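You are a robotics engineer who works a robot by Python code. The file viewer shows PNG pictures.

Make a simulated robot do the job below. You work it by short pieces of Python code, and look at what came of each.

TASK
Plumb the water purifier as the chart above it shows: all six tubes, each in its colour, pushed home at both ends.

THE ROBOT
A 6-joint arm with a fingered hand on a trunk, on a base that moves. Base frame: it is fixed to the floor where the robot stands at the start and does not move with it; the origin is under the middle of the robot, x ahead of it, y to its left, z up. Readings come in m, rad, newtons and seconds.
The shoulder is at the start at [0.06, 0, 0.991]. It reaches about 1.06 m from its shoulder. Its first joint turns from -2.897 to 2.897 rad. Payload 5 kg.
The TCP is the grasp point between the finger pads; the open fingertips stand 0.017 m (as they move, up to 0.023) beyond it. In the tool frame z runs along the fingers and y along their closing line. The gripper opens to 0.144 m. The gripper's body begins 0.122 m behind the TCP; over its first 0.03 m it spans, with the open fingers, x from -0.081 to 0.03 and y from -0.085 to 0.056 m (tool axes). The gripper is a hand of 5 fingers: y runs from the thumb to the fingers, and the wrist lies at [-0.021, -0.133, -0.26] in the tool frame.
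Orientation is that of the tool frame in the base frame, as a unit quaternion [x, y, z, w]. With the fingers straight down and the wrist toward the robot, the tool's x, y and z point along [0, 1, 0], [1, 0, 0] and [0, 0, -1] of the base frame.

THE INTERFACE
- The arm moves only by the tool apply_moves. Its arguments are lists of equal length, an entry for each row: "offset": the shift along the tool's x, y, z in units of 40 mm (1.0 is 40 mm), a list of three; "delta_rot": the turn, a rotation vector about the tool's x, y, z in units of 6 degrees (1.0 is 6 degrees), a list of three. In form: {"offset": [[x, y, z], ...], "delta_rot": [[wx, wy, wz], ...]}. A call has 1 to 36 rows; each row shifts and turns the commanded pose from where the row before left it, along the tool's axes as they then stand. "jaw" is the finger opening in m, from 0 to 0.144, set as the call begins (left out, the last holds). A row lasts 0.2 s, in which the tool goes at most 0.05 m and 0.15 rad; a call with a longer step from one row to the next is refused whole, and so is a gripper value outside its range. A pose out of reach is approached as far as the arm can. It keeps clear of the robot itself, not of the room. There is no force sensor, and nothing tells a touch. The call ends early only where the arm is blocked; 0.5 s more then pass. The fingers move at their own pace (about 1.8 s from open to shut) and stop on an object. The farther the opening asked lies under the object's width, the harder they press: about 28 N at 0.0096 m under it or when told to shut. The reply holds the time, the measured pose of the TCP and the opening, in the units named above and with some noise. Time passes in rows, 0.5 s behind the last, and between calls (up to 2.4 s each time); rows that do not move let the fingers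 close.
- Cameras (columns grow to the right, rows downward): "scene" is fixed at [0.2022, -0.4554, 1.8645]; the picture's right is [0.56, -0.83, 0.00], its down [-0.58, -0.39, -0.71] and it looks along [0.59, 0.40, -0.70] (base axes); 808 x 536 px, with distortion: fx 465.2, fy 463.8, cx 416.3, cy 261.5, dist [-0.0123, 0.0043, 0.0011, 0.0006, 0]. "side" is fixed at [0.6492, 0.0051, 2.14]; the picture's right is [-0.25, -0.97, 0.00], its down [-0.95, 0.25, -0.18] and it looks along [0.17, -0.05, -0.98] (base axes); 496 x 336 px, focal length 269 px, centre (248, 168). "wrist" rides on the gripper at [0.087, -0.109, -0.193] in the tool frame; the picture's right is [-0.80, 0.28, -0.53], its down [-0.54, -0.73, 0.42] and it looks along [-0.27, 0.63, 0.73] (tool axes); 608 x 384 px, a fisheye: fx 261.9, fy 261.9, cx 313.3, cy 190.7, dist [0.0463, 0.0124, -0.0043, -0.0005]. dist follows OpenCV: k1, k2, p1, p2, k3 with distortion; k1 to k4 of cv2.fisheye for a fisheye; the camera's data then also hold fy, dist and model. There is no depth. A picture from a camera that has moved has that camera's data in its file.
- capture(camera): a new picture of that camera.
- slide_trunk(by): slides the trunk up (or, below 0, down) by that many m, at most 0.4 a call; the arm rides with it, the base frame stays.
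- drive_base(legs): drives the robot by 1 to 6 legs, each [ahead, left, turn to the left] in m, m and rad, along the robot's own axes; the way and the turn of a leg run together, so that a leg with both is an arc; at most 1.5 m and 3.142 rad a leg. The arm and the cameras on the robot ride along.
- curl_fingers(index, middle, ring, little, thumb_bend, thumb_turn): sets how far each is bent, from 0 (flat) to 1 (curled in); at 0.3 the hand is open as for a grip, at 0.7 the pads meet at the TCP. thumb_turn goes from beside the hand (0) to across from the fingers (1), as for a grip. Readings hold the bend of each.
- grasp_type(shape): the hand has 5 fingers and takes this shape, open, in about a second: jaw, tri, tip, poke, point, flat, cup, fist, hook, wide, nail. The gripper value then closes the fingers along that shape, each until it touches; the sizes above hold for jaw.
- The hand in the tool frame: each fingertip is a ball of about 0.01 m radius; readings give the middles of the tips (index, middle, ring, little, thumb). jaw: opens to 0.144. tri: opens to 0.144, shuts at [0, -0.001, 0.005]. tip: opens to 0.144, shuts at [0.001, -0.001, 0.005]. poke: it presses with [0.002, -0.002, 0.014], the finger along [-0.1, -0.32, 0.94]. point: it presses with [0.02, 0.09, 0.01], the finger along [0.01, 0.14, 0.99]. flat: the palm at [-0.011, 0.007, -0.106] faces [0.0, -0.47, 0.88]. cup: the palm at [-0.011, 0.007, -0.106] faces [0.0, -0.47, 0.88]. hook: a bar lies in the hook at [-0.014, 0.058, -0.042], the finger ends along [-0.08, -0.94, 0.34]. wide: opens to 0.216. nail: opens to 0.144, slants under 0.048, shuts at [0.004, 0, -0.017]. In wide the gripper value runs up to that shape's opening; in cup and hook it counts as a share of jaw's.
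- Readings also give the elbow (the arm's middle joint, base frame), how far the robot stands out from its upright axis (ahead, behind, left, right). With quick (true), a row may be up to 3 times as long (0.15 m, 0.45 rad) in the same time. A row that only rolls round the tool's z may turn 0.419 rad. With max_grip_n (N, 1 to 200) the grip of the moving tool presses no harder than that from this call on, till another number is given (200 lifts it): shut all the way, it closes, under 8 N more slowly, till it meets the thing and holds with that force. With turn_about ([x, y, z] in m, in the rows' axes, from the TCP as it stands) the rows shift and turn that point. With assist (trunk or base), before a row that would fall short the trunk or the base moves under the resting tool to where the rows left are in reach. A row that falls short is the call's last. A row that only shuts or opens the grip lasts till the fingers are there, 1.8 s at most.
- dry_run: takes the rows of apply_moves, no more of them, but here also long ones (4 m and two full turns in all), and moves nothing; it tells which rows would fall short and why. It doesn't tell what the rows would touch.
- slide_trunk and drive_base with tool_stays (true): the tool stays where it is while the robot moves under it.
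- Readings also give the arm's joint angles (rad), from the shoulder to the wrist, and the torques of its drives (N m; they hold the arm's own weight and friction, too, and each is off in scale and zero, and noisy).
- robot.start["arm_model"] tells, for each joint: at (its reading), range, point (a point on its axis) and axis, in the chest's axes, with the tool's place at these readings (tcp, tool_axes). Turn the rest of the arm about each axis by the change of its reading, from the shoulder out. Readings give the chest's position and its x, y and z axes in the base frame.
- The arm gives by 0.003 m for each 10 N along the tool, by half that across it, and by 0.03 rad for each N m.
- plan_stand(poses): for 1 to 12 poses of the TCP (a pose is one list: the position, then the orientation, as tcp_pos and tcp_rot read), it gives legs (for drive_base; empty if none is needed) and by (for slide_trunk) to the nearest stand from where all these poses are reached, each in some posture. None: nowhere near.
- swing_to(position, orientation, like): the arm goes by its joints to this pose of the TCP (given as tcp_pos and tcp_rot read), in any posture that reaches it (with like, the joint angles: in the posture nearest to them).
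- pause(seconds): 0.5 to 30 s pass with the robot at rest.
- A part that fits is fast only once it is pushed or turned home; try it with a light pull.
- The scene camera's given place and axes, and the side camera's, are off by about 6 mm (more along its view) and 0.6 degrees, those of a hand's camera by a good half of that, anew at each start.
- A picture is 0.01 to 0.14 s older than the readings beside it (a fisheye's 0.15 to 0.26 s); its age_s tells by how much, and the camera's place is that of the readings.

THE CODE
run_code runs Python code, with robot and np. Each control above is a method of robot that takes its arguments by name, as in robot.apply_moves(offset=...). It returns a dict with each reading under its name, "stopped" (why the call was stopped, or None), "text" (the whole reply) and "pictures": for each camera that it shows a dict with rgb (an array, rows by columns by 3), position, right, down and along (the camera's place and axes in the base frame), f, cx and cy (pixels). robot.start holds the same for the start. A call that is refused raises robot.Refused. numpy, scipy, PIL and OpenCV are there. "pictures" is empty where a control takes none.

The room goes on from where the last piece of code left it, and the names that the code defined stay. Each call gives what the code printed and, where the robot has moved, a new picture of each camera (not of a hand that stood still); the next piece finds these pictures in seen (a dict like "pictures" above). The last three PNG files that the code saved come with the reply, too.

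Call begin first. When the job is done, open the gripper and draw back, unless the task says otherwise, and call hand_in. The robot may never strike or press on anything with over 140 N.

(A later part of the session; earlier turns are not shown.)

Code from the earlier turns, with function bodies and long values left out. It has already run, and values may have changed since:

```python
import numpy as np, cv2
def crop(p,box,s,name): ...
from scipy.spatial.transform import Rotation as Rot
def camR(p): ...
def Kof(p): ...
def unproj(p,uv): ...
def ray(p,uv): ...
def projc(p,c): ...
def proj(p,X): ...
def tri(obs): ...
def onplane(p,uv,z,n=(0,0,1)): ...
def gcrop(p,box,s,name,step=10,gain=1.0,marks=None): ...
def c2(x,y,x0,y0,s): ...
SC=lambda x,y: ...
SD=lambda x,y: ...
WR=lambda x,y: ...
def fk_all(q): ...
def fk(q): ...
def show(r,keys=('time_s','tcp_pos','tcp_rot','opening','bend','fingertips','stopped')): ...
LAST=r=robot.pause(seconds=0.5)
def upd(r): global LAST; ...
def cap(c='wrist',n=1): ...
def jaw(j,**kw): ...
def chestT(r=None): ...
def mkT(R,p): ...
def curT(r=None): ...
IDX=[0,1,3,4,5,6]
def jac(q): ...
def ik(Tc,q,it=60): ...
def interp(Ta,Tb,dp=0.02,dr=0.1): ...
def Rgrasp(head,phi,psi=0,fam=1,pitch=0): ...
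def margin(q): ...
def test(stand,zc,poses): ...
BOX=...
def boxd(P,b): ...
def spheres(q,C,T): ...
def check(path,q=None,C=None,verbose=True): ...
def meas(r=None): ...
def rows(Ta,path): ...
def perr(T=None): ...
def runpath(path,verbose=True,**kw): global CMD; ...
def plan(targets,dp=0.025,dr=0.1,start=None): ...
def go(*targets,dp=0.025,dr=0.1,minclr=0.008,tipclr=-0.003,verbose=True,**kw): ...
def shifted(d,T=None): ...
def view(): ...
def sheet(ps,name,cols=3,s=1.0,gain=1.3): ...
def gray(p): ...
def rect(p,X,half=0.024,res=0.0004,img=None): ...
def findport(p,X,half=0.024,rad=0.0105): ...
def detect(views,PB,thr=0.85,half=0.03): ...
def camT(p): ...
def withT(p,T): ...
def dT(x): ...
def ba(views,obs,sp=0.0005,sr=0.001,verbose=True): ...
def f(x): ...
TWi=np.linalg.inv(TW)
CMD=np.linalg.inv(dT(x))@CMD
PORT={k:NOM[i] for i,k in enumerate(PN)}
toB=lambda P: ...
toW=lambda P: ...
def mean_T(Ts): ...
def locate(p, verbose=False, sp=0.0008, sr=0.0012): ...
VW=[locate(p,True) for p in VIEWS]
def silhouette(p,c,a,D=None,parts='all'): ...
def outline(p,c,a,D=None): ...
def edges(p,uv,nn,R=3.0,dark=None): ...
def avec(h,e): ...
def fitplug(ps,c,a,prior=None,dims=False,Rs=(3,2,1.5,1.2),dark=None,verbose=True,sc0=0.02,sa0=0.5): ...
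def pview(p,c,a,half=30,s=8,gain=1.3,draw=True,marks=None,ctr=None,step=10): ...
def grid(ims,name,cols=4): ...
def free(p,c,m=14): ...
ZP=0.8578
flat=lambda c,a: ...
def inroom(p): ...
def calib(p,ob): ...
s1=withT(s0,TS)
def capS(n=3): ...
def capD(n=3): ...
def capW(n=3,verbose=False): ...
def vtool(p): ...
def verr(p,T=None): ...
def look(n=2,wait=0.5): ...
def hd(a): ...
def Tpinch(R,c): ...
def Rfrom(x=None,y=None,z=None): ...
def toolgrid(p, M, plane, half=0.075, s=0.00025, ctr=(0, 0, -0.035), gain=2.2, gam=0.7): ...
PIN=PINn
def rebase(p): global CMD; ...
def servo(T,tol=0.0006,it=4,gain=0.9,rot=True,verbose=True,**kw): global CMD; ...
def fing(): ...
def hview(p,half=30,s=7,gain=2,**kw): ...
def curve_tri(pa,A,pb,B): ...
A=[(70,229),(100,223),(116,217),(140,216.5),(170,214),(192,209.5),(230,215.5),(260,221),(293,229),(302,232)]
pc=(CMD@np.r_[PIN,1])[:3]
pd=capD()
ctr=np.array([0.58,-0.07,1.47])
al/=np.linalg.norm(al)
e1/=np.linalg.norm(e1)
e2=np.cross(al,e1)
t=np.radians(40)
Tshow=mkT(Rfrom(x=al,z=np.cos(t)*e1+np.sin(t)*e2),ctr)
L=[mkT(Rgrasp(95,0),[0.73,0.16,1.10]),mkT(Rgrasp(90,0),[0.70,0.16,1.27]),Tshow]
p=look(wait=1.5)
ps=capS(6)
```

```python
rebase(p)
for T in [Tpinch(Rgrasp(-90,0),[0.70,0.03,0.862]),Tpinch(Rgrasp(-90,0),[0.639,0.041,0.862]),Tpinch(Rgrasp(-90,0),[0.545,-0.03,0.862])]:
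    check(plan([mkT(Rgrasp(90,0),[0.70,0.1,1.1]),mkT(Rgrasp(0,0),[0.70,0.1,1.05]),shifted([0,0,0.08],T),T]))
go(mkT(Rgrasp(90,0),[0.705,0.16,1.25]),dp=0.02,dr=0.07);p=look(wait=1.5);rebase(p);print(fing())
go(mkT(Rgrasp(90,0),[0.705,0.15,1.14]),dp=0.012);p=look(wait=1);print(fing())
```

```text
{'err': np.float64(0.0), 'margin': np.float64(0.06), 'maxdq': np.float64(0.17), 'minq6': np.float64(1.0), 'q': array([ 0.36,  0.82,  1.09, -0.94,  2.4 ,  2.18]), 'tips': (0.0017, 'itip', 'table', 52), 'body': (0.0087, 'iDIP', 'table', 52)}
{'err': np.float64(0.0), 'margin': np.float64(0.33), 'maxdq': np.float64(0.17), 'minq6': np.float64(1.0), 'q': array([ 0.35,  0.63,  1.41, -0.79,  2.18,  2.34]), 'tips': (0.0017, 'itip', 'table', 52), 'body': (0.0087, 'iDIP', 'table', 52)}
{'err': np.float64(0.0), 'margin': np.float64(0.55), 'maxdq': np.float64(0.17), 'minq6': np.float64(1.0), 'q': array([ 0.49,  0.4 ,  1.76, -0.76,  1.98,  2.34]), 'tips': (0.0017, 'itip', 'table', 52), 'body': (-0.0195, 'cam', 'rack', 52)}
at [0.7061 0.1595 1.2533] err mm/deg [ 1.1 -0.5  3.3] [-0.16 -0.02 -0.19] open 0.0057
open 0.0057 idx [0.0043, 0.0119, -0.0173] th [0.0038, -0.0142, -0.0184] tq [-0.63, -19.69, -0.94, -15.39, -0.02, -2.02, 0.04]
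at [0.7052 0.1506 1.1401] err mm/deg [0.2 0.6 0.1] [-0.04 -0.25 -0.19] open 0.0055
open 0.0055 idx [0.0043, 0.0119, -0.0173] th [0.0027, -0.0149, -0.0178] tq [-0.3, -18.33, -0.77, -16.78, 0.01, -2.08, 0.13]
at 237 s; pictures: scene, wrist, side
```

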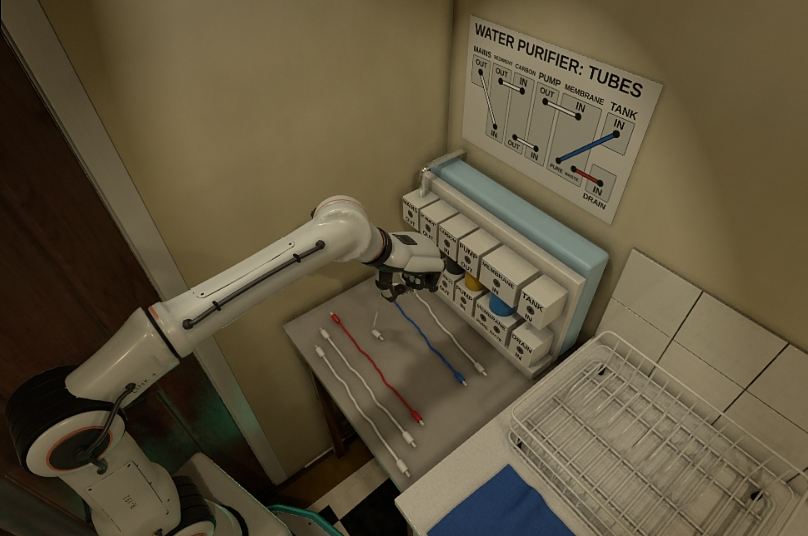

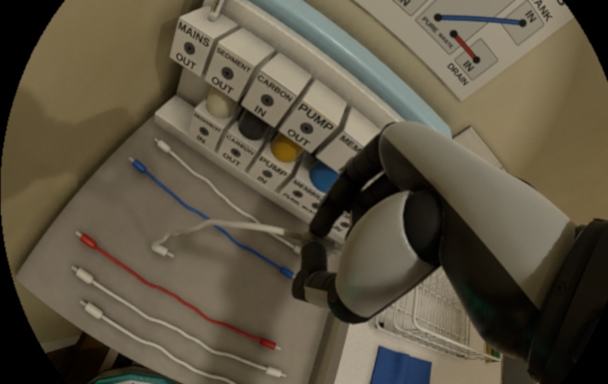

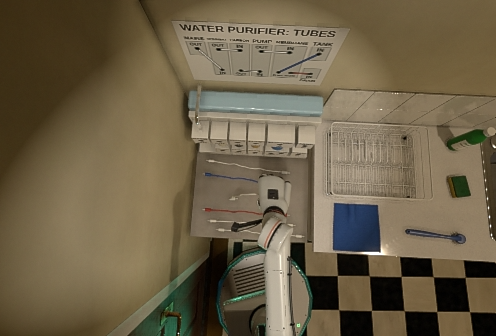

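```python
rebase(p)
Td=Tpinch(Rgrasp(92,0),[0.695,0.06,0.8635])
go(mkT(Rgrasp(90,0),[0.70,0.09,1.0]),shifted([0,0,0.02],Td),dp=0.012);p=look();rebase(p)
go(Td,dp=0.006,minclr=0.003)
jaw(0.028);upd(robot.pause(seconds=0.5));go(shifted([0,0,0.08]),dp=0.015,minclr=0.003);p=look();rebase(p)
```

```text
at [0.6971 0.0572 0.8676] err mm/deg [1.5 0.7 1.1] [ 0.28 -0.2  -0.47] open 0.0055
at [0.695  0.0558 0.8481] err mm/deg [-0.6 -0.8  1.6] [ 0.24 -0.45 -0.47] open 0.0062
at [0.6927 0.0567 0.9277] err mm/deg [-3.   0.2  1.2] [ 0.28 -0.2  -0.22] open 0.0286
at 249 s; pictures: scene, wrist, side
```

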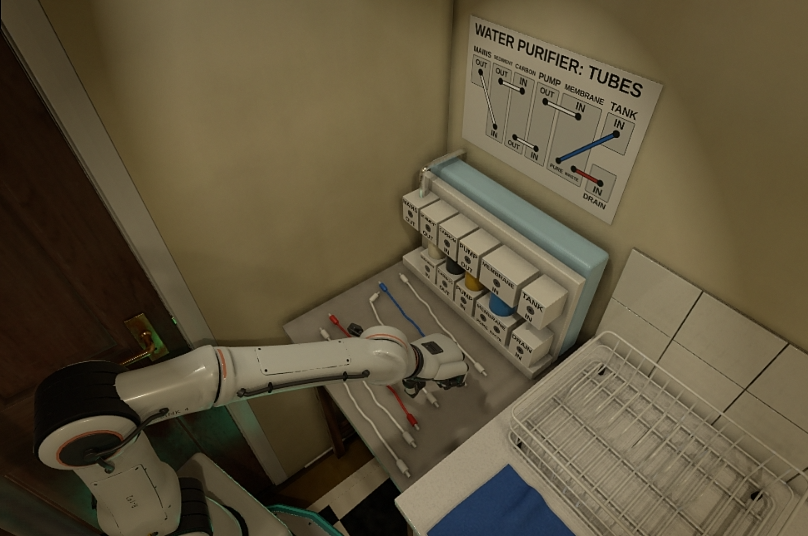

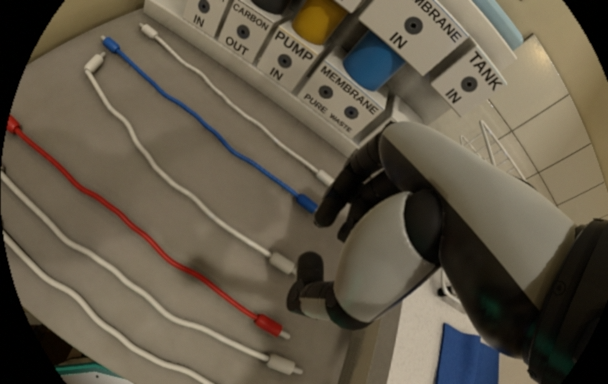

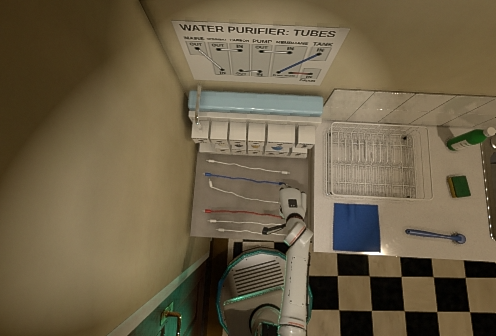

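```python
TQS=np.array([0.35,0.45,0.3,0.1,0.06,0.06])
def tq(): return np.array(LAST['joint torques'])[IDX]
def force(t0,dirn,t=None):
    # outside force on the hand along dirn (room frame), from the change of the drive torques
    T,J=jac(np.array(LAST['joint angles']));C=TWi@chestT();d=C[:3,:3].T@np.array(dirn,float);g=-(J[:3].T@d)/TQS
    return float(g@(((tq() if t is None else t)-t0)/TQS)/(g@g))
def mv(d,**kw):
    kw.setdefault('minclr',-0.006);kw.setdefault('tipclr',-0.012);kw.setdefault('verbose',False);return go(shifted(d),**kw)
def hover(c,a,rev=False,via=(),h=0.05,back=0.0015):
    Rg=Rgrasp(hd(-a if rev else a),0);Tg=Tpinch(Rg,np.r_[c[:2]-back*a[:2],0.862])
    go(*via,shifted([0,0,h],Tg),jaw=0.027,max_grip_n=10);p=look();rebase(p);return p
def pick(c,a,rev=False,back=0.0015,F=6,zt=0.862,lift=0.03,psi=0):
    Rg=Rgrasp(hd(-a if rev else a),0,psi);Tg=Tpinch(Rg,np.r_[c[:2]-back*a[:2],zt])
    go(shifted([0,0,0.016],Tg),dp=0.012,minclr=0.003,verbose=False)
    p=servo(shifted([0,0,0.012],Tg),minclr=0.002,it=2)
    mv([0,0,-0.007],dp=0.004);p=look(1);e=verr(p,Tg)[0];t0=tq();rebase(p);im0=pview(p,c,a,34,6,gain=1.8)
    d=np.r_[-e[:2]/1000*0.7,0]
    for i in range(9):
        mv(d+[0,0,-0.0014]);d=d*0;upd(robot.pause(seconds=0.5));f=force(t0,[0,0,1])
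        if f>F:break
    p=capW(1);print('down',i,'F %.1f'%f,'seen',verr(p,Tg)[0]);im1=pview(p,c,a,34,6,gain=1.8)
    jaw(0.0,max_grip_n=5);upd(robot.pause(seconds=1.0));print('shut',fing())
    for i in range(3): mv([0,0,0.004])
    print('up',fing())
    if lift and LAST['opening']>0.006: mv([0,0,lift],dp=0.008,max_grip_n=8)
    p=look();rebase(p);print('held?',fing())
    grid([im0,im1,hview(p,34,6,gain=1.8)],'a.png');return p
c,a,_=fitplug([p],np.array([0.695,0.06,ZP]),avec(np.radians(-88),0),prior=flat,Rs=(5,3,2,1.5,1.2))
p=hover(c,a,via=[mkT(Rgrasp(60,0),[0.69,0.08,0.97]),mkT(Rgrasp(-10,0),[0.68,0.08,0.97])])
c,a,_=fitplug([p],c,a,prior=flat)
print(LAST['text'])
grid([pview(p,c,a,40,6),pview(capS(),c,a,24,10)],'a.png')
```

```text
c [694.5  60.6 857.8] head -92.0 elev -0.0 n 29 cost/n 0.39 
at [0.6959 0.0639 0.894 ] err mm/deg [ 1.7 -1.7 -1. ] [ 0.11 -0.23 -0.34] open 0.0286
c [696.   57.  857.8] head -94.1 elev -0.0 n 27 cost/n 0.23 
time_s: 256.4
tcp_pos: [0.682, -0.1531, 0.8936]
tcp_rot: [-0.576, 0.818, -0.001, 0.004]
opening: 0.0286
shape: nail
bend: [0.72, 0.93, 0.95, 0.96, 0.48, 1.0]
fingertips: [[0.0032, 0.024, -0.0151], [-0.0126, -0.0059, -0.0674], [-0.0352, -0.0097, -0.0783], [-0.0519, -0.0126, -0.088], [0.0026, -0.025, -0.0184]]
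joint angles: [0.328, 0.754, 0.0, 1.073, -1.012, 2.553, 2.131]
joint torques: [-0.53, -31.92, -1.01, -12.38, 0.17, 1.03, -0.01]
elbow: [0.4255, -0.0465, 1.221]
trunk travel left (down, up): [-0.4, 0.19]
robot x, y, heading: [0.107, 0.04, 0.0]
stands out: [0.761, 0.319, 0.319, 0.337]
chest position: [0.1111, 0.0399, 0.9909]
chest axes: [[1.0, -0.0011, -0.0014], [0.0011, 1.0, 0.0002], [0.0014, -0.0002, 1.0]]
at 256 s; pictures: scene, wrist, side, a.png
```

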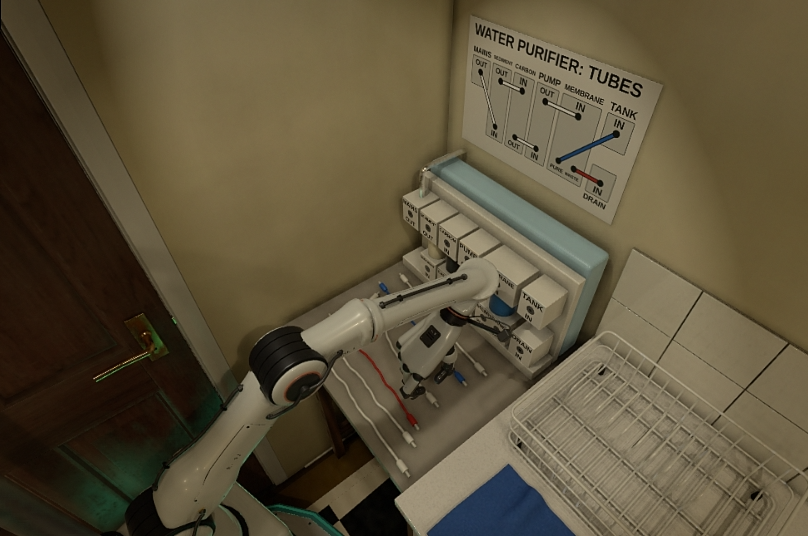

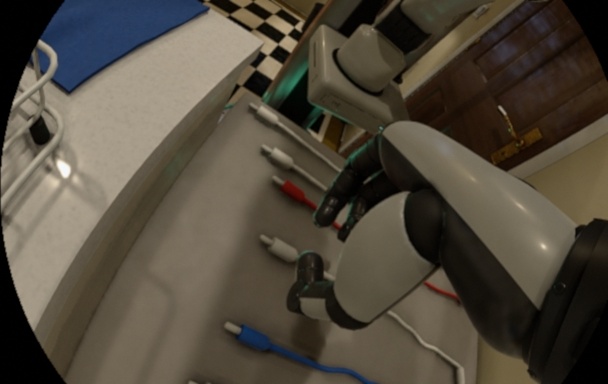

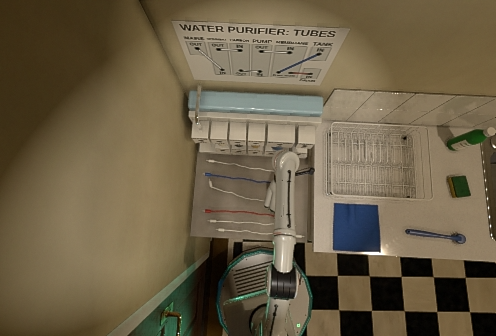

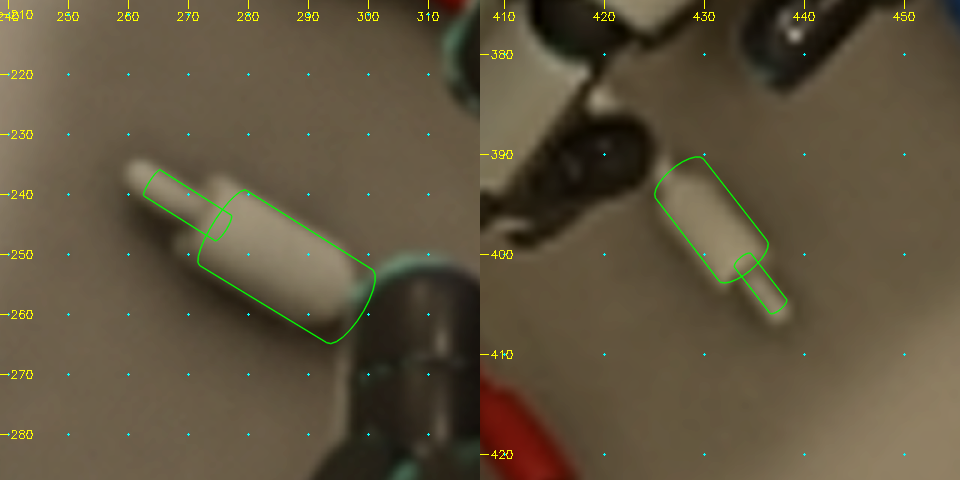

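```python
def escore(ps,c,a):
    s=0
    for p in ps:
        uv,nn,tag,vis,_=silhouette(p,c,a);e,w=edges(p,uv,nn,1.5);d=((e-uv)*nn).sum(1)
        s+=(w*vis*np.exp(-0.5*(d/0.6)**2)*np.where(np.isin(tag,['t','f','k']),1.5,1)).sum()
    return s
def fitms(ps,c,a,prior=flat,ds=(-.006,-.003,0,.003,.006),dn=(0,),dh=(0,),nvec=None,**kw):
    best=None
    for h in dh:
      a1=Rot.from_rotvec([0,0,np.radians(h)]).apply(a);nv=np.cross([0,0,1],a1) if nvec is None else nvec
      for s in ds:
        for n in dn:
            c1,a2,_=fitplug(ps,c+s*a1+n*nv,a1,prior=prior,verbose=False,**kw);sc_=escore(ps,c1,a2)
            if best is None or sc_>best[0]:best=(sc_,c1,a2)
    sc_,c,a=best;print('fit c',np.round(c*1000,1),'head %.1f elev %.1f score %.1f'%(hd(a),np.degrees(np.arcsin(a[2])),sc_));return c,a
c,a=fitms([p,capS()],c,a)
p=pick(c,a)
```

```text
fit c [695.   53.3 856.5] head -93.3 elev 0.0 score 85.4
servo 1 left mm [ 0.5 -0.  -0.6] deg [-0.26 -0.05 -0.  ] ports 0
down 6 F 8.1 seen [ 0.1  1.3 -0.3]
shut open 0.0111 idx [0.0055, 0.0142, -0.0162] th [0.0031, -0.0176, -0.0181] tq [-0.84, -29.56, -1.42, -11.39, 0.02, 0.56, -0.02]
up open 0.0104 idx [0.0045, 0.0146, -0.0157] th [0.0031, -0.0176, -0.0181] tq [-0.55, -31.39, -1.08, -12.67, -0.08, 1.35, 0.05]
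held? open 0.0094 idx [0.0045, 0.0146, -0.0157] th [0.0043, -0.0157, -0.0178] tq [0.04, -31.34, -1.21, -12.16, 0.07, 1.13, 0.16]
at 273 s; pictures: scene, wrist, side, a.png
```

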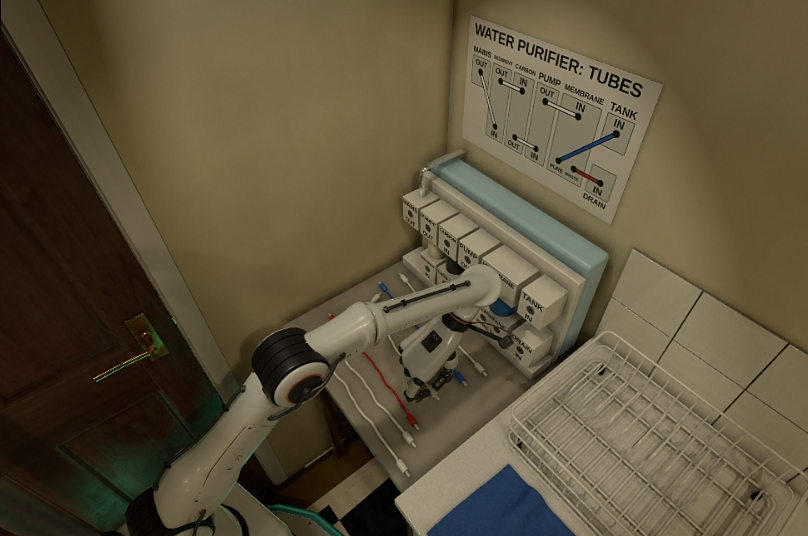

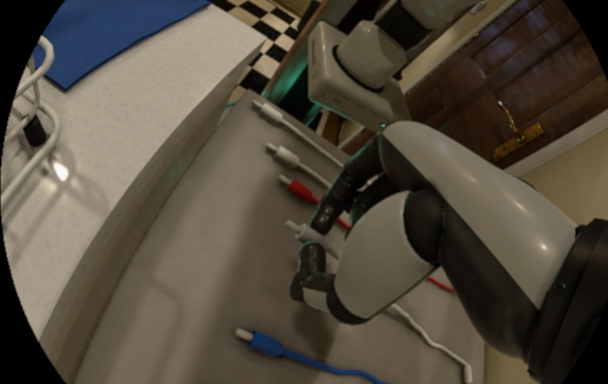

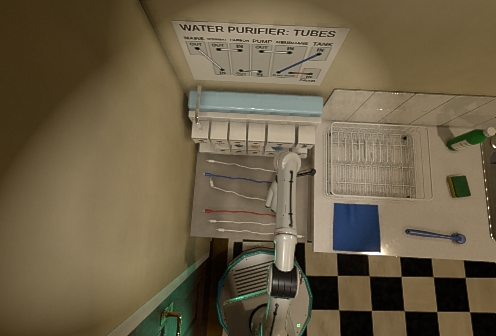

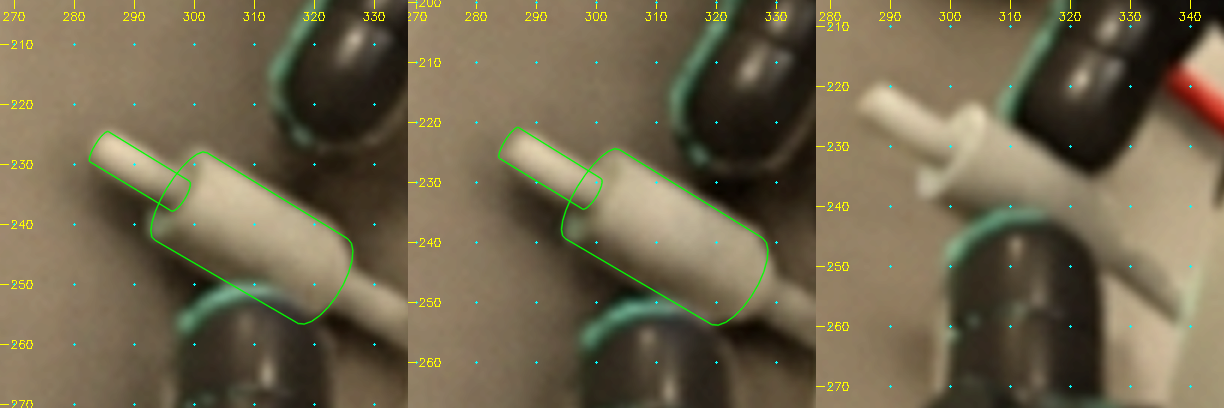

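```python
def faceimg(p,u=0.916,v0=-0.08,v1=0.48,z0=0.84,z1=1.14,res=0.0004,gain=1.3):
    vs=np.arange(v1,v0,-res);zs=np.arange(z1,z0,-res);A,B=np.meshgrid(vs,zs);P=np.stack([np.full_like(A,u),A,B],-1)
    uv=proj(p,P.reshape(-1,3)).reshape(*A.shape,2).astype(np.float32);im=np.clip(cv2.remap(p['rgb'],uv[...,0],uv[...,1],cv2.INTER_CUBIC)*gain,0,255).astype(np.uint8)
    for v in np.arange(-0.05,0.48,0.05):
        x=int((v1-v)/res);cv2.line(im,(x,0),(x,10),(255,0,0),1);cv2.putText(im,'%.2f'%v,(x-15,22),0,0.4,(255,0,0),1)
    for z in np.arange(0.85,1.14,0.025):
        y=int((z1-z)/res);cv2.line(im,(0,y),(10,y),(255,0,0),1);cv2.putText(im,'%.3f'%z,(12,y+4),0,0.4,(255,0,0),1)
    return im
grid([faceimg(VW[3])],'a.png')
for i in (0,1,3,4,5,6,7,8):
    out=[]
    for v in (0.417,0.342,0.267,0.192,0.095,-0.007):
        P=np.array([[0.916,v+dv,1.11] for dv in np.linspace(-0.02,0.02,9)]);uv=proj(VW[i],P)
        if uv.min()<5 or uv[:,1].max()>378: out.append(np.nan);continue
        zs=np.arange(1.106,1.122,0.0002);g=np.array([cv2.remap(gray(VW[i]),*proj(VW[i],np.c_[P[:,:2],np.full(9,z)]).astype(np.float32).T.reshape(2,1,9),cv2.INTER_CUBIC).mean() for z in zs])
        d=g[4:]-g[:-4];k=np.argmax(np.abs(d[8:]))+8;out.append((round(zs[k+2]*1000,1),int(d[k])))
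    print(i,np.round(VW[i]['position'],2),out)
```

```text
0 [0.55 0.31 1.33] [(np.float64(1114.4), 11), (np.float64(1113.2), 9), (np.float64(1114.2), 16), (np.float64(1114.0), 10), (np.float64(1114.2), 10), (np.float64(1110.6), 9)]
1 [0.61 0.09 1.24] [(np.float64(1108.0), 0), (np.float64(1113.0), 11), (np.float64(1113.6), 31), (np.float64(1113.6), 19), (np.float64(1113.8), 24), (np.float64(1113.6), 13)]
3 [0.71 0.16 1.19] [(np.float64(1113.6), 25), (np.float64(1112.6), 12), (np.float64(1113.6), 52), (np.float64(1113.4), 32), nan, nan]
4 [0.8  0.32 1.21] [(np.float64(1114.0), 38), (np.float64(1112.8), 15), (np.float64(1113.6), 74), nan, nan, nan]
5 [0.8  0.12 1.19] [nan, nan, nan, (np.float64(1113.6), 39), (np.float64(1113.4), 61), nan]
6 [0.71 0.   1.21] [nan, nan, nan, nan, (np.float64(1113.4), 44), (np.float64(1109.0), 24)]
7 [0.74 0.19 1.26] [nan, nan, nan, (np.float64(1113.6), 27), (np.float64(1113.8), 29), (np.float64(1113.6), 11)]
8 [0.72 0.18 1.29] [(np.float64(1114.4), 15), (np.float64(1113.2), 9), (np.float64(1114.2), 28), (np.float64(1114.0), 19), (np.float64(1113.8), 25), nan]
at 273 s; pictures: a.png
```

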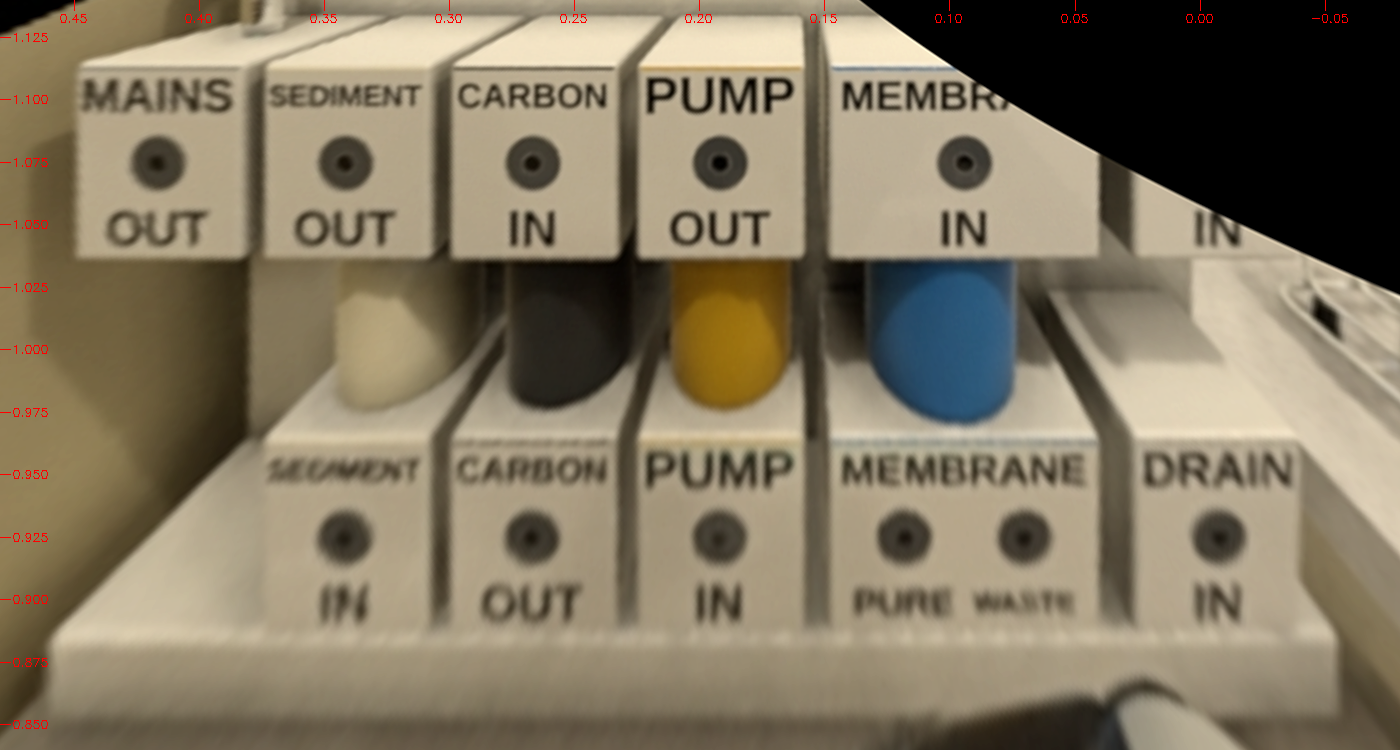

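```python
RID=np.array([0.9163,0,1.1135])
def ridgeT(v,dist,tilt,psi=-45,lat=0.0):
    R=Rgrasp(90,tilt,psi);n=np.array([np.sin(np.radians(psi)),0,np.cos(np.radians(psi))])
    return Tpinch(R,RID+[0,v,0]+n*dist+R[:,1]*lat)
BOX['pur']=([.916,-.06,0],[1.2,.462,1.1135])
L=[Tpinch(Rgrasp(-60,0),[0.67,0.10,1.0]),Tpinch(Rgrasp(0,0),[0.66,0.18,1.2]),Tpinch(Rgrasp(90,0,-10),[0.72,0.2,1.25]),ridgeT(0.2,0.10,0),ridgeT(0.2,0.03,0)]
check(plan(L+[ridgeT(0.2,0.0073,0),ridgeT(0.2,0.0073,30)]))
go(*L,dp=0.02,dr=0.08,max_grip_n=10);p=look(wait=1);rebase(p);print(fing(),p['nports'],verr(p,L[-1]))
```

```text
{'err': np.float64(0.0), 'margin': np.float64(-1.39), 'maxdq': np.float64(0.74), 'minq6': np.float64(0.22), 'q': array([ 0.37,  0.31,  1.73, -4.25,  0.71,  4.11]), 'tips': (0.0107, 'ttip', 'pur', 49), 'body': (0.0158, 'lPIP', 'pur', 49)}
{'err': np.float64(0.0), 'margin': np.float64(0.08), 'maxdq': np.float64(0.67), 'minq6': np.float64(0.22), 'q': array([ 0.13,  0.15,  1.81, -2.63,  0.35,  2.5 ]), 'tips': (0.0275, 'ttip', 'pur', 53), 'body': (0.0367, 'wrist', 'pur', 0), 'qf': array([ 0.13349714,  0.1514284 ,  0.        ,  1.81480457, -2.62932068,
        0.35409622,  2.49638296])}
Traceback (most recent call last):
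  File "code42", line 9, in <module>
    go(*L,dp=0.02,dr=0.08,max_grip_n=10);p=look(wait=1);rebase(p);print(fing(),p['nports'],verr(p,L[-1]))
    ~~^^^^^^^^^^^^^^^^^^^^^^^^^^^^^^^^^^
  File "code9", line 60, in go
    print(c);raise RuntimeError('path refused by my check')
             ^^^^^^^^^^^^^^^^^^^^^^^^^^^^^^^^^^^^^^^^^^^^^^
RuntimeError: path refused by my check
at 273 s; pictures: none, as the robot has not moved
```

```python
def Cat(z):
    C=TWi@chestT();C[2,3]=z;return C
def qat(T,C,seed=(0.1,0.3,0,1.6,-0.6,1.1,1.8)): return ik(np.linalg.inv(C)@T,np.array(seed))
for zc in (0.99,0.9,0.82):
  for v in (0.1,0.2,0.34):
    for psi in (-35,-45):
        C=Cat(zc);Ts=Tpinch(Rgrasp(20,15,10),[0.80,0.2,1.1]);q,e=qat(Ts,C)
        c_=check(plan([ridgeT(v,0.06,0,psi),ridgeT(v,0.012,0,psi)],start=Ts),q=q,C=C,verbose=False)
        c2_=check(plan([ridgeT(v,0.0073,28,psi),ridgeT(v,0.06,28,psi),Tpinch(Rgrasp(0,28,20),[0.82,0.3,1.0])],start=ridgeT(v,0.012,0,psi)),q=c_['qf'],C=C,verbose=False)
        print(zc,v,psi,*[(float(x['err']),float(x['margin']),float(x['maxdq']),float(x['minq6']),x['q'].tolist()) for x in (c_,c2_)])
```

```text
0.99 0.1 -35 (0.0, 0.87, 0.84, 0.04, [0.34, 0.19, 1.67, 1.07, 0.04, -1.1]) (0.0, 0.73, 1.56, 0.09, [-0.15, 0.44, 1.36, -0.91, 1.39, 2.04])
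0.99 0.1 -45 (0.0, -0.51, 0.68, 0.2, [0.34, 0.18, 1.81, -3.34, 0.33, 3.17]) (0.0, -1.68, 0.7, 0.18, [-0.15, 0.44, 1.36, -0.91, 1.39, 2.04])
0.99 0.2 -35 (0.0, 0.9, 0.21, 0.18, [0.14, 0.21, 1.65, -1.46, 0.18, 1.42]) (0.0, -2.97, 2.13, 0.03, [-0.15, 0.44, 1.36, -3.27, -1.39, 5.97])
0.99 0.2 -45 (0.0, 0.19, 0.37, 0.32, [0.14, 0.19, 1.79, -2.68, 0.37, 2.54]) (0.0, -1.41, 0.51, 0.25, [-0.15, 0.44, 1.36, -0.91, 1.39, 2.04])
0.99 0.34 -35 (0.0, 1.05, 0.09, 0.46, [-0.11, 0.33, 1.5, -1.49, 0.46, 1.37]) (0.0, -1.8, 1.98, 0.03, [-0.15, 0.44, 1.36, -0.91, 1.39, 2.04])
0.99 0.34 -45 (0.0, 0.69, 0.16, 0.55, [-0.12, 0.31, 1.64, -2.17, 0.55, 2.0]) (0.0, -0.84, 0.43, 0.33, [-0.15, 0.44, 1.36, -0.91, 1.39, 2.04])
0.9 0.1 -35 (0.0, 0.95, 0.34, 0.27, [0.34, 0.17, 1.48, 0.06, 0.27, -0.21]) (0.0, 0.91, 0.49, 0.31, [-0.15, 0.43, 1.16, -0.97, 1.63, 1.84])
0.9 0.1 -45 (0.0, 0.87, 0.77, 0.04, [0.34, 0.12, 1.66, -0.43, -0.09, 0.46]) (0.0, -2.95, 1.91, 0.07, [-0.15, 0.43, 1.15, -3.14, -1.63, 5.95])
0.9 0.2 -35 (0.0, 0.94, 0.16, 0.33, [0.14, 0.19, 1.46, -0.67, 0.33, 0.53]) (0.0, 0.94, 0.56, 0.25, [-0.15, 0.43, 1.16, -0.97, 1.63, 1.84])
0.9 0.2 -45 (0.0, 0.89, 0.21, 0.2, [0.14, 0.14, 1.63, -1.98, 0.21, 1.9]) (0.0, -1.74, 1.9, 0.02, [-0.15, 0.43, 1.16, -0.97, 1.63, 1.84])
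0.9 0.34 -35 (0.0, 0.93, 0.1, 0.57, [-0.11, 0.31, 1.3, -1.1, 0.57, 0.88]) (0.0, 1.03, 0.7, 0.19, [-0.15, 0.43, 1.16, -0.97, 1.63, 1.84])
0.9 0.34 -45 (0.0, 0.94, 0.1, 0.49, [-0.12, 0.26, 1.48, -1.74, 0.49, 1.56]) (0.0, -1.34, 1.01, 0.1, [-0.15, 0.43, 1.16, -0.97, 1.63, 1.84])
0.82 0.1 -35 (0.0, -0.88, 0.15, 1.67, [0.34, 1.33, -0.84, -0.48, 1.67, -0.52]) (0.0067, -1.07, 0.14, 1.58, [-0.15, 1.2, -0.45, -1.99, 3.0, 0.48])
0.82 0.1 -45 (0.0, -1.11, 0.16, 1.52, [0.34, 1.49, -1.05, -0.41, 1.52, -0.46]) (0.0067, -1.23, 0.35, 1.42, [-0.15, 1.2, -0.45, -2.27, 3.28, 0.2])
0.82 0.2 -35 (0.0, -0.85, 0.14, 1.66, [0.14, 1.32, -0.82, -0.66, 1.66, -0.42]) (0.013, -1.04, 0.26, 1.56, [-0.15, 1.21, -0.46, -2.15, 3.16, 0.32])
0.82 0.2 -45 (0.0, -1.08, 0.15, 1.51, [0.14, 1.48, -1.03, -0.61, 1.51, -0.36]) (0.0135, -1.2, 0.2, 1.39, [-0.15, 1.21, -0.46, -2.1, 3.11, 0.37])
0.82 0.34 -35 (0.0, -0.67, 0.13, 1.56, [-0.11, 1.26, -0.63, -0.87, 1.56, -0.21]) (0.0135, -0.94, 0.24, 1.46, [-0.15, 1.21, -0.46, -2.1, 3.11, 0.37])
0.82 0.34 -45 (0.0, -0.93, 0.14, 1.42, [-0.12, 1.43, -0.87, -0.86, 1.42, -0.17]) (0.0131, -1.12, 0.24, 1.3, [-0.15, 1.21, -0.46, -2.11, 3.12, 0.36])
at 273 s; pictures: none, as the robot has not moved
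```

```python
def qat(T,C):
    C0=Cat(0.99);q,e=ik(np.linalg.inv(C0)@T,np.array((0.1,0.3,0,1.6,-0.6,1.1,1.8)))
    for z in np.linspace(0.99,C[2,3],8): q,e=ik(np.linalg.inv(Cat(z))@T,q)
    return q,e
for zc in (0.82,0.76):
  for v in (0.1,0.2,0.3):
    for psi in (-35,-40):
        C=Cat(zc);Ts=Tpinch(Rgrasp(60,10,-10),[0.78,0.2,1.1]);q,e=qat(Ts,C)
        c_=check(plan([ridgeT(v,0.06,0,psi),ridgeT(v,0.012,0,psi)],start=Ts),q=q,C=C,verbose=False)
        c2_=check(plan([ridgeT(v,0.0073,28,psi),ridgeT(v,0.06,28,psi),Tpinch(Rgrasp(50,28,0),[0.78,0.25,1.05])],start=ridgeT(v,0.012,0,psi)),q=c_['qf'],C=C,verbose=False)
        print(zc,v,psi,*[(float(x['err']),float(x['margin']),float(x['maxdq']),float(x['minq6']),x['q'].tolist()) for x in (c_,c2_)])
for zc in (0.82,0.9,0.99,1.08):
    print(zc)
    for k,psi in (('sedin',25),('mains',40),('carbout',10),('pumpin',10),('drain',10),('sedout',25),('carbin',10),('tank',10)):
        q,e=qat(Tpinch(Rgrasp(0,28,psi),PORT[k]-[0.013,0,0]),Cat(zc));print('  ',k,np.round(q[IDX],2),round(e,3),end=';')
    print()
```

```text
0.82 0.1 -35 (0.0, 1.18, 0.21, 0.5, [0.34, 0.2, 1.25, -0.06, 0.5, -0.2]) (0.0, 1.11, 0.26, 0.52, [-0.0, 0.05, 1.41, -0.69, 1.14, 0.96])
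0.82 0.1 -40 (0.0, 1.2, 0.26, 0.32, [0.34, 0.15, 1.37, 0.03, 0.32, -0.2]) (0.0, 1.07, 0.31, 0.36, [-0.0, 0.05, 1.41, -0.69, 1.14, 0.96])
0.82 0.2 -35 (0.0, 1.16, 0.11, 0.54, [0.14, 0.22, 1.23, -0.49, 0.54, 0.23]) (0.0, 1.13, 0.3, 0.48, [-0.0, 0.05, 1.41, -0.69, 1.14, 0.96])
0.82 0.2 -40 (0.0, 1.18, 0.12, 0.38, [0.14, 0.17, 1.34, -0.62, 0.38, 0.45]) (0.0, 1.08, 0.47, 0.31, [-0.0, 0.05, 1.41, -0.69, 1.14, 0.96])
0.82 0.3 -35 (0.0, 1.05, 0.09, 0.67, [-0.04, 0.3, 1.12, -0.81, 0.67, 0.49]) (0.0, 1.12, 0.34, 0.42, [-0.0, 0.05, 1.41, -0.69, 1.14, 0.96])
0.82 0.3 -40 (0.0, 1.17, 0.1, 0.54, [-0.05, 0.25, 1.24, -0.99, 0.54, 0.74]) (0.0, 1.11, 0.54, 0.27, [-0.0, 0.05, 1.41, -0.69, 1.14, 0.96])
0.76 0.1 -35 (0.0, 0.9, 0.16, 0.7, [0.34, 0.26, 1.02, -0.13, 0.7, -0.23]) (0.0, 0.9, 0.21, 0.71, [-0.0, 0.1, 1.2, -0.72, 1.33, 0.83])
0.76 0.1 -40 (0.0, 0.93, 0.19, 0.51, [0.34, 0.19, 1.16, -0.06, 0.51, -0.2]) (0.0, 1.06, 0.25, 0.53, [-0.0, 0.1, 1.2, -0.72, 1.33, 0.83])
0.76 0.2 -35 (0.0, 0.89, 0.11, 0.73, [0.14, 0.28, 0.99, -0.45, 0.73, 0.08]) (0.0, 0.98, 0.23, 0.67, [-0.0, 0.1, 1.2, -0.72, 1.33, 0.83])
0.76 0.2 -40 (0.0, 0.91, 0.12, 0.55, [0.14, 0.22, 1.14, -0.5, 0.55, 0.22]) (0.0, 1.12, 0.3, 0.48, [-0.0, 0.1, 1.2, -0.72, 1.33, 0.83])
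0.76 0.3 -35 (0.0, 0.74, 0.09, 0.85, [-0.04, 0.38, 0.85, -0.73, 0.85, 0.27]) (0.0, 0.87, 0.25, 0.6, [-0.0, 0.1, 1.2, -0.72, 1.33, 0.83])
0.76 0.3 -40 (0.0, 0.89, 0.1, 0.68, [-0.05, 0.31, 1.02, -0.83, 0.68, 0.47]) (0.0, 1.02, 0.33, 0.44, [-0.0, 0.1, 1.2, -0.72, 1.33, 0.83])
0.82
   sedin [-0.13  0.85  0.46 -1.01  1.91  1.6 ] 0.0;   mains [-0.14  0.81  0.24 -0.78  2.06  1.65] 0.156;   carbout [-0.11  0.77  0.65 -1.22  1.87  1.56] 0.0;   pumpin [-0.    0.63  0.88 -1.12  1.69  1.6 ] 0.0;   drain [ 0.31  0.51  1.07 -0.93  1.4   1.48] 0.0;   sedout [-0.13  0.98 -0.08 -1.21  2.39  1.24] 0.151;   carbin [-0.11  0.7   0.48 -1.24  2.09  1.38] 0.128;   tank [ 0.31  0.71  0.37 -1.11  1.96  1.01] 0.025;
0.9
   sedin [-0.13  0.74  0.85 -0.87  1.57  1.86] 0.0;   mains [-0.14  0.92  0.19 -0.83  2.05  1.62] 0.065;   carbout [-0.11  0.71  0.94 -1.12  1.62  1.81] 0.0;   pumpin [-0.    0.61  1.1  -1.06  1.47  1.81] 0.0;   drain [ 0.31  0.51  1.26 -0.91  1.19  1.67] 0.0;   sedout [-0.13  0.8   0.41 -1.01  2.01  1.54] 0.06;   carbin [-0.11  1.    0.06 -1.46  2.29  1.12] 0.033;   tank [ 0.31  0.56  0.81 -0.99  1.62  1.29] 0.0;
0.99
   sedin [-0.13  0.75  1.05 -0.81  1.32  2.04] 0.0;   mains [-0.14  0.84  0.53 -0.7   1.71  1.8 ] 0.0;   carbout [-0.11  0.74  1.11 -1.08  1.41  2.01] 0.0;   pumpin [-0.    0.65  1.25 -1.05  1.28  2.01] 0.0;   drain [ 0.31  0.56  1.4  -0.94  1.    1.87] 0.0;   sedout [-0.13  0.8   0.6  -0.95  1.79  1.68] 0.0;   carbin [-0.11  0.74  0.74 -1.18  1.79  1.63] 0.0;   tank [ 0.31  0.5   1.12 -0.92  1.34  1.53] 0.0;
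1.08
   sedin [-0.13  0.83  1.15 -0.79  1.13  2.19] 0.0;   mains [-0.14  0.76  0.89 -0.57  1.36  1.99] 0.0;   carbout [-0.11  0.83  1.19 -1.08  1.25  2.19] 0.0;   pumpin [-0.    0.75  1.33 -1.06  1.12  2.2 ] 0.0;   drain [ 0.31  0.66  1.47 -1.    0.85  2.07] 0.0;   sedout [-0.13  0.74  0.93 -0.84  1.48  1.92] 0.0;   carbin [-0.11  0.72  1.   -1.1   1.54  1.88] 0.0;   tank [ 0.31  0.52  1.31 -0.91  1.13  1.73] 0.0;
at 273 s; pictures: none, as the robot has not moved
```

```python
def trunk(z,stay=True):
    global CMD
    by=z-LAST['chest position'][2]
    if abs(by)<0.01:return
    if stay:
        q=np.array(LAST['joint angles']);M=meas()
        for zz in np.linspace(z-by,z,8):
            q,e=ik(np.linalg.inv(Cat(zz))@M,q);assert e<1e-3 and margin(q)>0.08,('trunk',zz,q,e)
    r=upd(robot.slide_trunk(by=float(by),tool_stays=stay));CMD=meas();print('trunk',LAST['chest position'][2],np.round(CMD[:3,3],3),LAST['joint angles'])
L=[Tpinch(Rgrasp(-60,0),[0.67,0.10,1.0]),Tpinch(Rgrasp(0,0),[0.66,0.18,1.18]),Tpinch(Rgrasp(75,0,-22),[0.74,0.2,1.21])]
go(*L,dp=0.02,dr=0.08,max_grip_n=10);print(fing())
trunk(0.80);p=look();rebase(p)
PSI=-38
go(ridgeT(0.19,0.10,0,PSI),ridgeT(0.19,0.03,0,PSI),dp=0.015,dr=0.06);p=servo(ridgeT(0.19,0.03,0,PSI));print(fing())
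```

```text
at [0.7441 0.1952 1.1966] err mm/deg [-1.6  0.3  2.1] [ 0.22 -0.    0.03] open 0.0085
open 0.0085 idx [0.0053, 0.0132, -0.0173] th [0.0032, -0.0168, -0.0166] tq [-0.38, -17.82, -0.63, -17.5, -1.89, -2.31, 0.07]
trunk 0.8003 [0.744 0.195 1.197] [-0.044, 0.07, 0.0, 0.983, -0.963, 1.429, 0.161]
at [0.9083 0.1858 1.123 ] err mm/deg [-0.4 -0.7 -1.1] [ 0.18 -0.03  0.14] open 0.0086
servo 4 left mm [-0.7 -0.2 -0.1] deg [-0.15 -0.04 -0.15] ports 8
open 0.0086 idx [0.005, 0.0128, -0.016] th [0.0028, -0.0162, -0.0177] tq [-0.37, -25.34, -0.99, -18.34, -0.27, -3.19, 0.13]
at 299 s; pictures: scene, wrist, side
```

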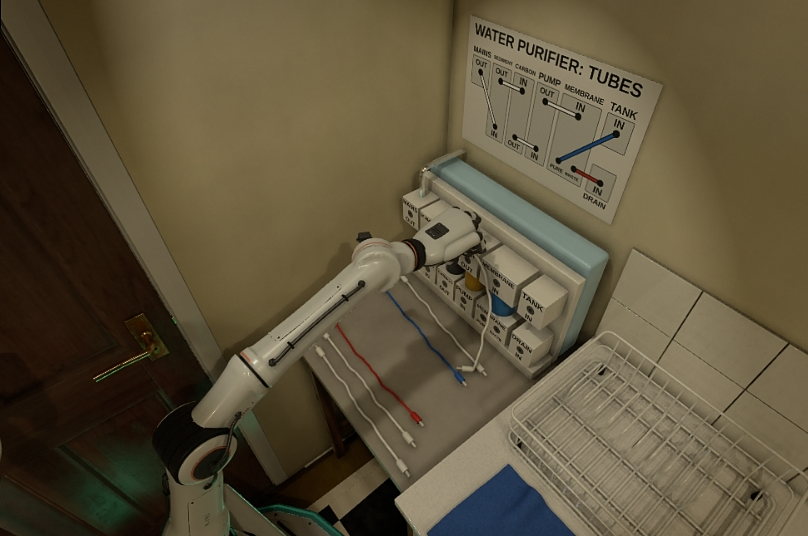

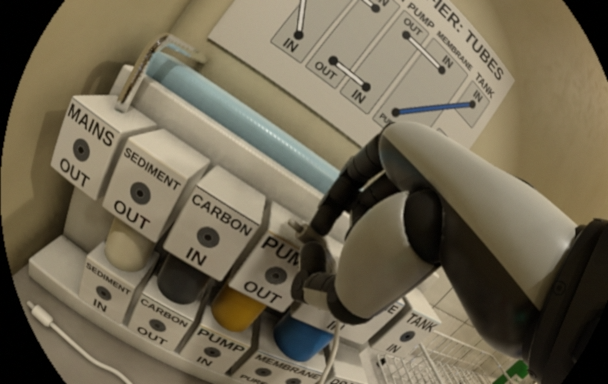

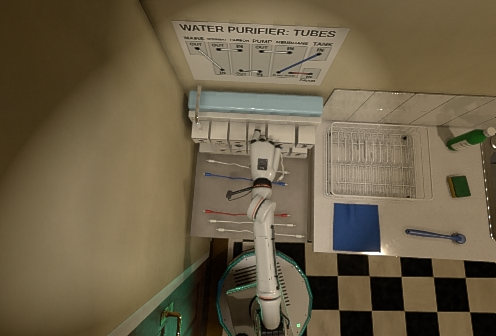

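```python
def tipsmid():
    t=np.array(LAST['fingertips']);return (t[0]+t[4])/2
IH=(np.array([0.005,-0.0005,-0.0125]),np.array([1.,0,0]))   # plug middle and axis in the tool frame
def inhand(p,extra=(),ih=None,sy=0.0007,syaw=0.06,sd=0.004,sphi=0.3,ds=(-.003,0,.003),dphi=(0,),dn=(0,),dark=None,y0=-0.0005,Rs=(3,2,1.5,1.2)):
    ih=ih or IH;M=vtool(p);R=M[:3,:3];t=M[:3,3];best=None;ps=[p]+list(extra)
    f0=np.arctan2(ih[1][2],ih[1][0])
    def prior(c,a):
        ct=(c-t)@R;at=a@R;f=np.arctan2(at[2],at[0]);n=np.array([-np.sin(f),0,np.cos(f)])
        return np.array([(ct[1]-y0)/sy,(at[1]-ih[1][1])/syaw,((ct-ih[0])@n)/sd,(f-f0)/sphi])
    for df in dphi:
      at=Rot.from_rotvec([0,-np.radians(df),0]).apply(ih[1]);nt=np.cross(at,[0,1,0])
      for s in ds:
        for n in dn:
            c,a,_=fitplug(ps,R@(ih[0]+s*at+n*nt)+t,R@at,prior=prior,verbose=False,dark=dark,Rs=Rs);sc_=escore(ps,c,a)-0.5*np.sum(prior(c,a)**2)
            if best is None or sc_>best[0]:best=(sc_,c,a)
    sc_,c,a=best;ct=(c-t)@R;at=a@R;f=np.arctan2(at[2],at[0]);n=np.array([-np.sin(f),0,np.cos(f)])
    print('in hand c',np.round(ct*1000,1),'phi %.1f yaw %.1f depth %.1f ahead %.1f score %.1f'%(np.degrees(f),np.degrees(np.arcsin(at[1])),(ct-PIN)@n*1000,(ct-PIN)@at*1000,sc_))
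    return (ct,at),c,a
p=look(3);IH,c,a=inhand(p,dphi=(-15,0))
rl=proj(p,np.array([RID+[0,v,0] for v in np.arange(0.16,0.23,0.005)]))
grid([pview(p,c,a,36,8,gain=1.6,marks=rl),pview(p,c,a,36,8,gain=1.6,draw=False),pview(capS(),c,a,24,12)],'a.png')
```

```text
in hand c [  6.9  -0.3 -12.3] phi -13.7 yaw 0.8 depth 5.4 ahead 2.2 score 34.3
at 299 s; pictures: scene, wrist, side, a.png
```

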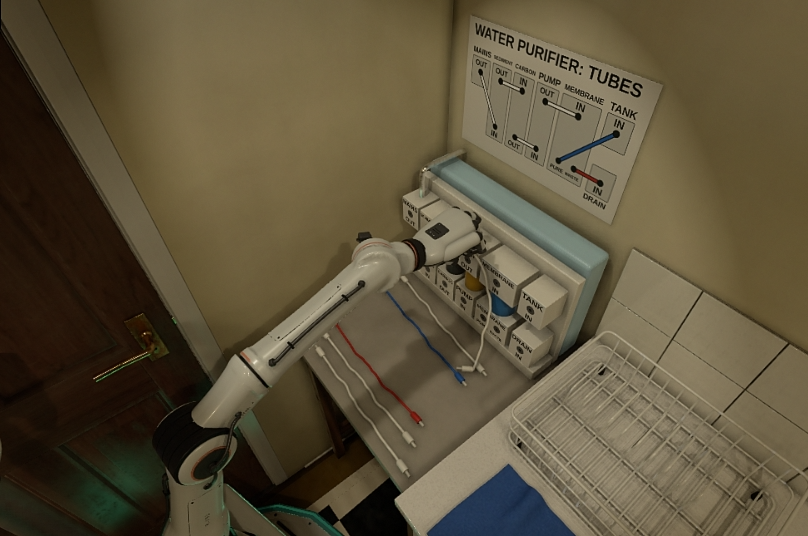

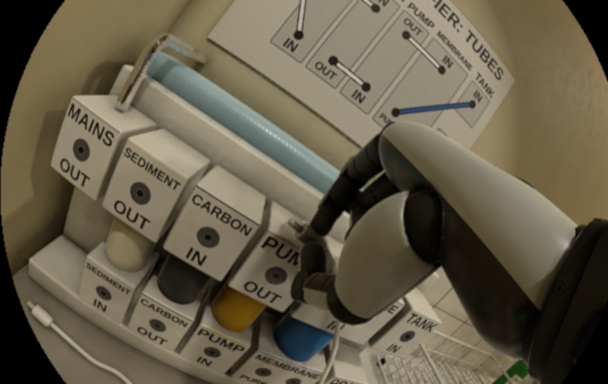

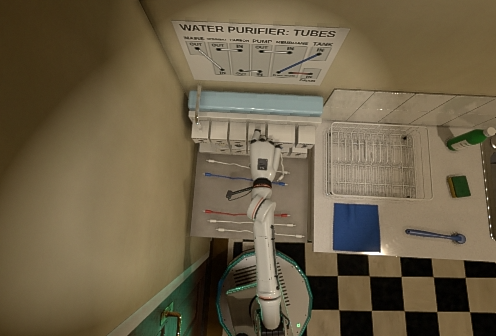

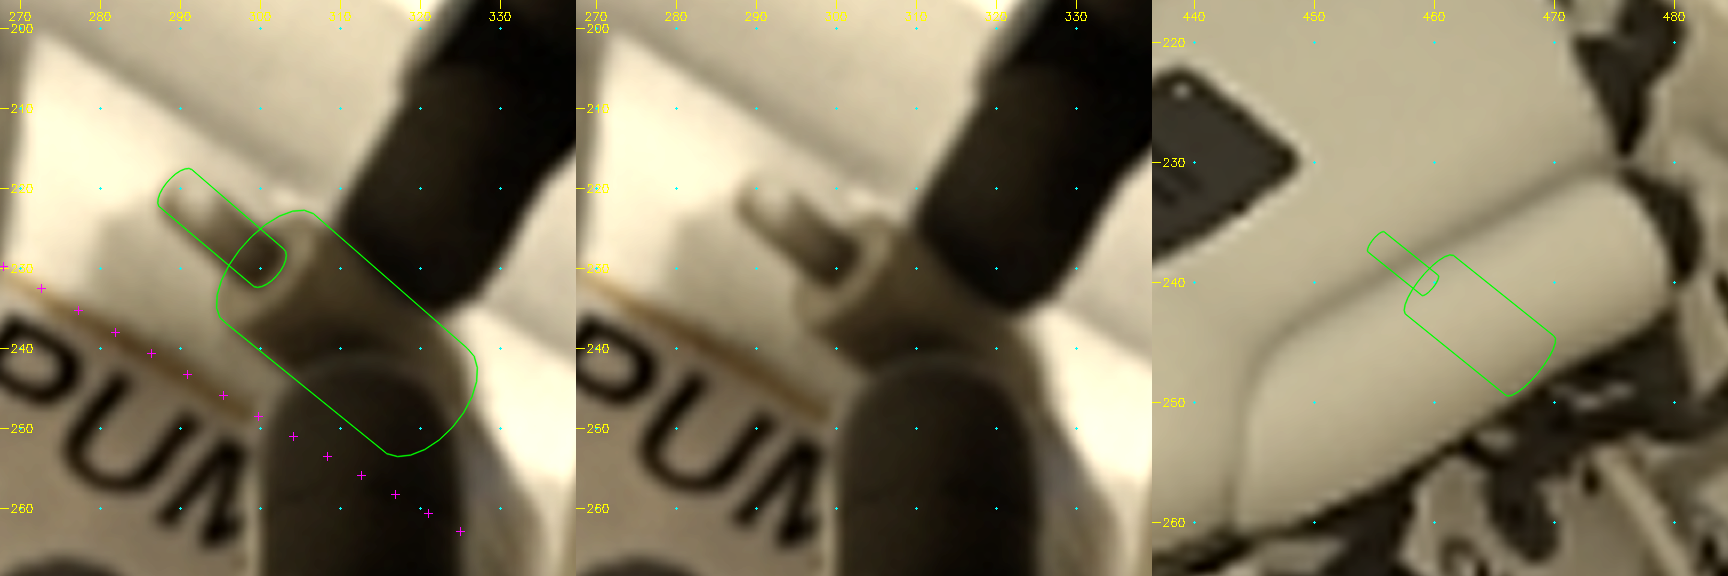

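```python
ims=[]
go(ridgeT(0.19,0.018,0,PSI),dp=0.005,minclr=0.002,verbose=False);p=servo(ridgeT(0.19,0.017,0,PSI),minclr=0.002,it=3)
jaw(0.0,max_grip_n=5)
nR=np.array([np.sin(np.radians(PSI)),0,np.cos(np.radians(PSI))]);t0=tq()
def ridgepos(p):
    pc=(vtool(p)@np.r_[PIN,1])[:3]-RID;return round(pc@nR*1000,1),round(pc@np.array([nR[2],0,-nR[0]])*1000,1)
for i in range(8):
    mv(-nR*0.0015);p=look(1);f=force(t0,nR);print(i,'dist,lat',ridgepos(p),'F %.1f'%f,'open',LAST['opening'],end=' ');IH,c,a=inhand(p,ds=(0,),dphi=(0,10))
    if i%2: ims.append(pview(p,c,a,30,7,gain=1.8))
    if f>12 or ridgepos(p)[0]<7.6:break
ims.append(pview(p,c,a,30,7,gain=1.8,draw=False))
grid(ims,'a.png',5)
```

```text
servo 3 left mm [0.2 0.3 0.3] deg [-0.16 -0.03 -0.18] ports 8
0 dist,lat (np.float64(16.4), np.float64(0.1)) F 0.1 open 0.0091 in hand c [  7.5  -0.8 -10.3] phi -16.0 yaw 6.1 depth 7.5 ahead 1.9 score 28.4
1 dist,lat (np.float64(15.2), np.float64(-0.1)) F 2.3 open 0.0095 in hand c [  7.5  -0.2 -10.1] phi -14.8 yaw 5.3 depth 7.7 ahead 2.2 score 30.8
2 dist,lat (np.float64(14.5), np.float64(-0.1)) F 2.3 open 0.0096 in hand c [  7.2  -0.2 -10. ] phi -11.3 yaw 6.1 depth 7.6 ahead 2.2 score 31.4
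3 dist,lat (np.float64(14.2), np.float64(0.4)) F 2.7 open 0.009 in hand c [  7.4  -1.  -11. ] phi -8.1 yaw 6.9 depth 6.5 ahead 2.9 score 32.5
4 dist,lat (np.float64(13.6), np.float64(0.0)) F 5.1 open 0.0093 in hand c [  7.3  -0.8 -10.6] phi -2.1 yaw 10.3 depth 6.6 ahead 3.5 score 28.2
5 dist,lat (np.float64(13.4), np.float64(0.1)) F 4.6 open 0.0096 in hand c [  7.1  -0.8 -11.2] phi -2.8 yaw 8.6 depth 6.0 ahead 3.3 score 25.9
6 dist,lat (np.float64(12.9), np.float64(0.4)) F 6.1 open 0.0097 in hand c [  7.5  -2.  -12.9] phi -2.6 yaw 10.0 depth 4.3 ahead 3.5 score 28.0
7 dist,lat (np.float64(12.5), np.float64(0.7)) F 6.1 open 0.0104 in hand c [  7.6  -2.1 -13.1] phi -3.0 yaw 8.8 depth 4.1 ahead 3.6 score 26.4
at 315 s; pictures: scene, wrist, side
```

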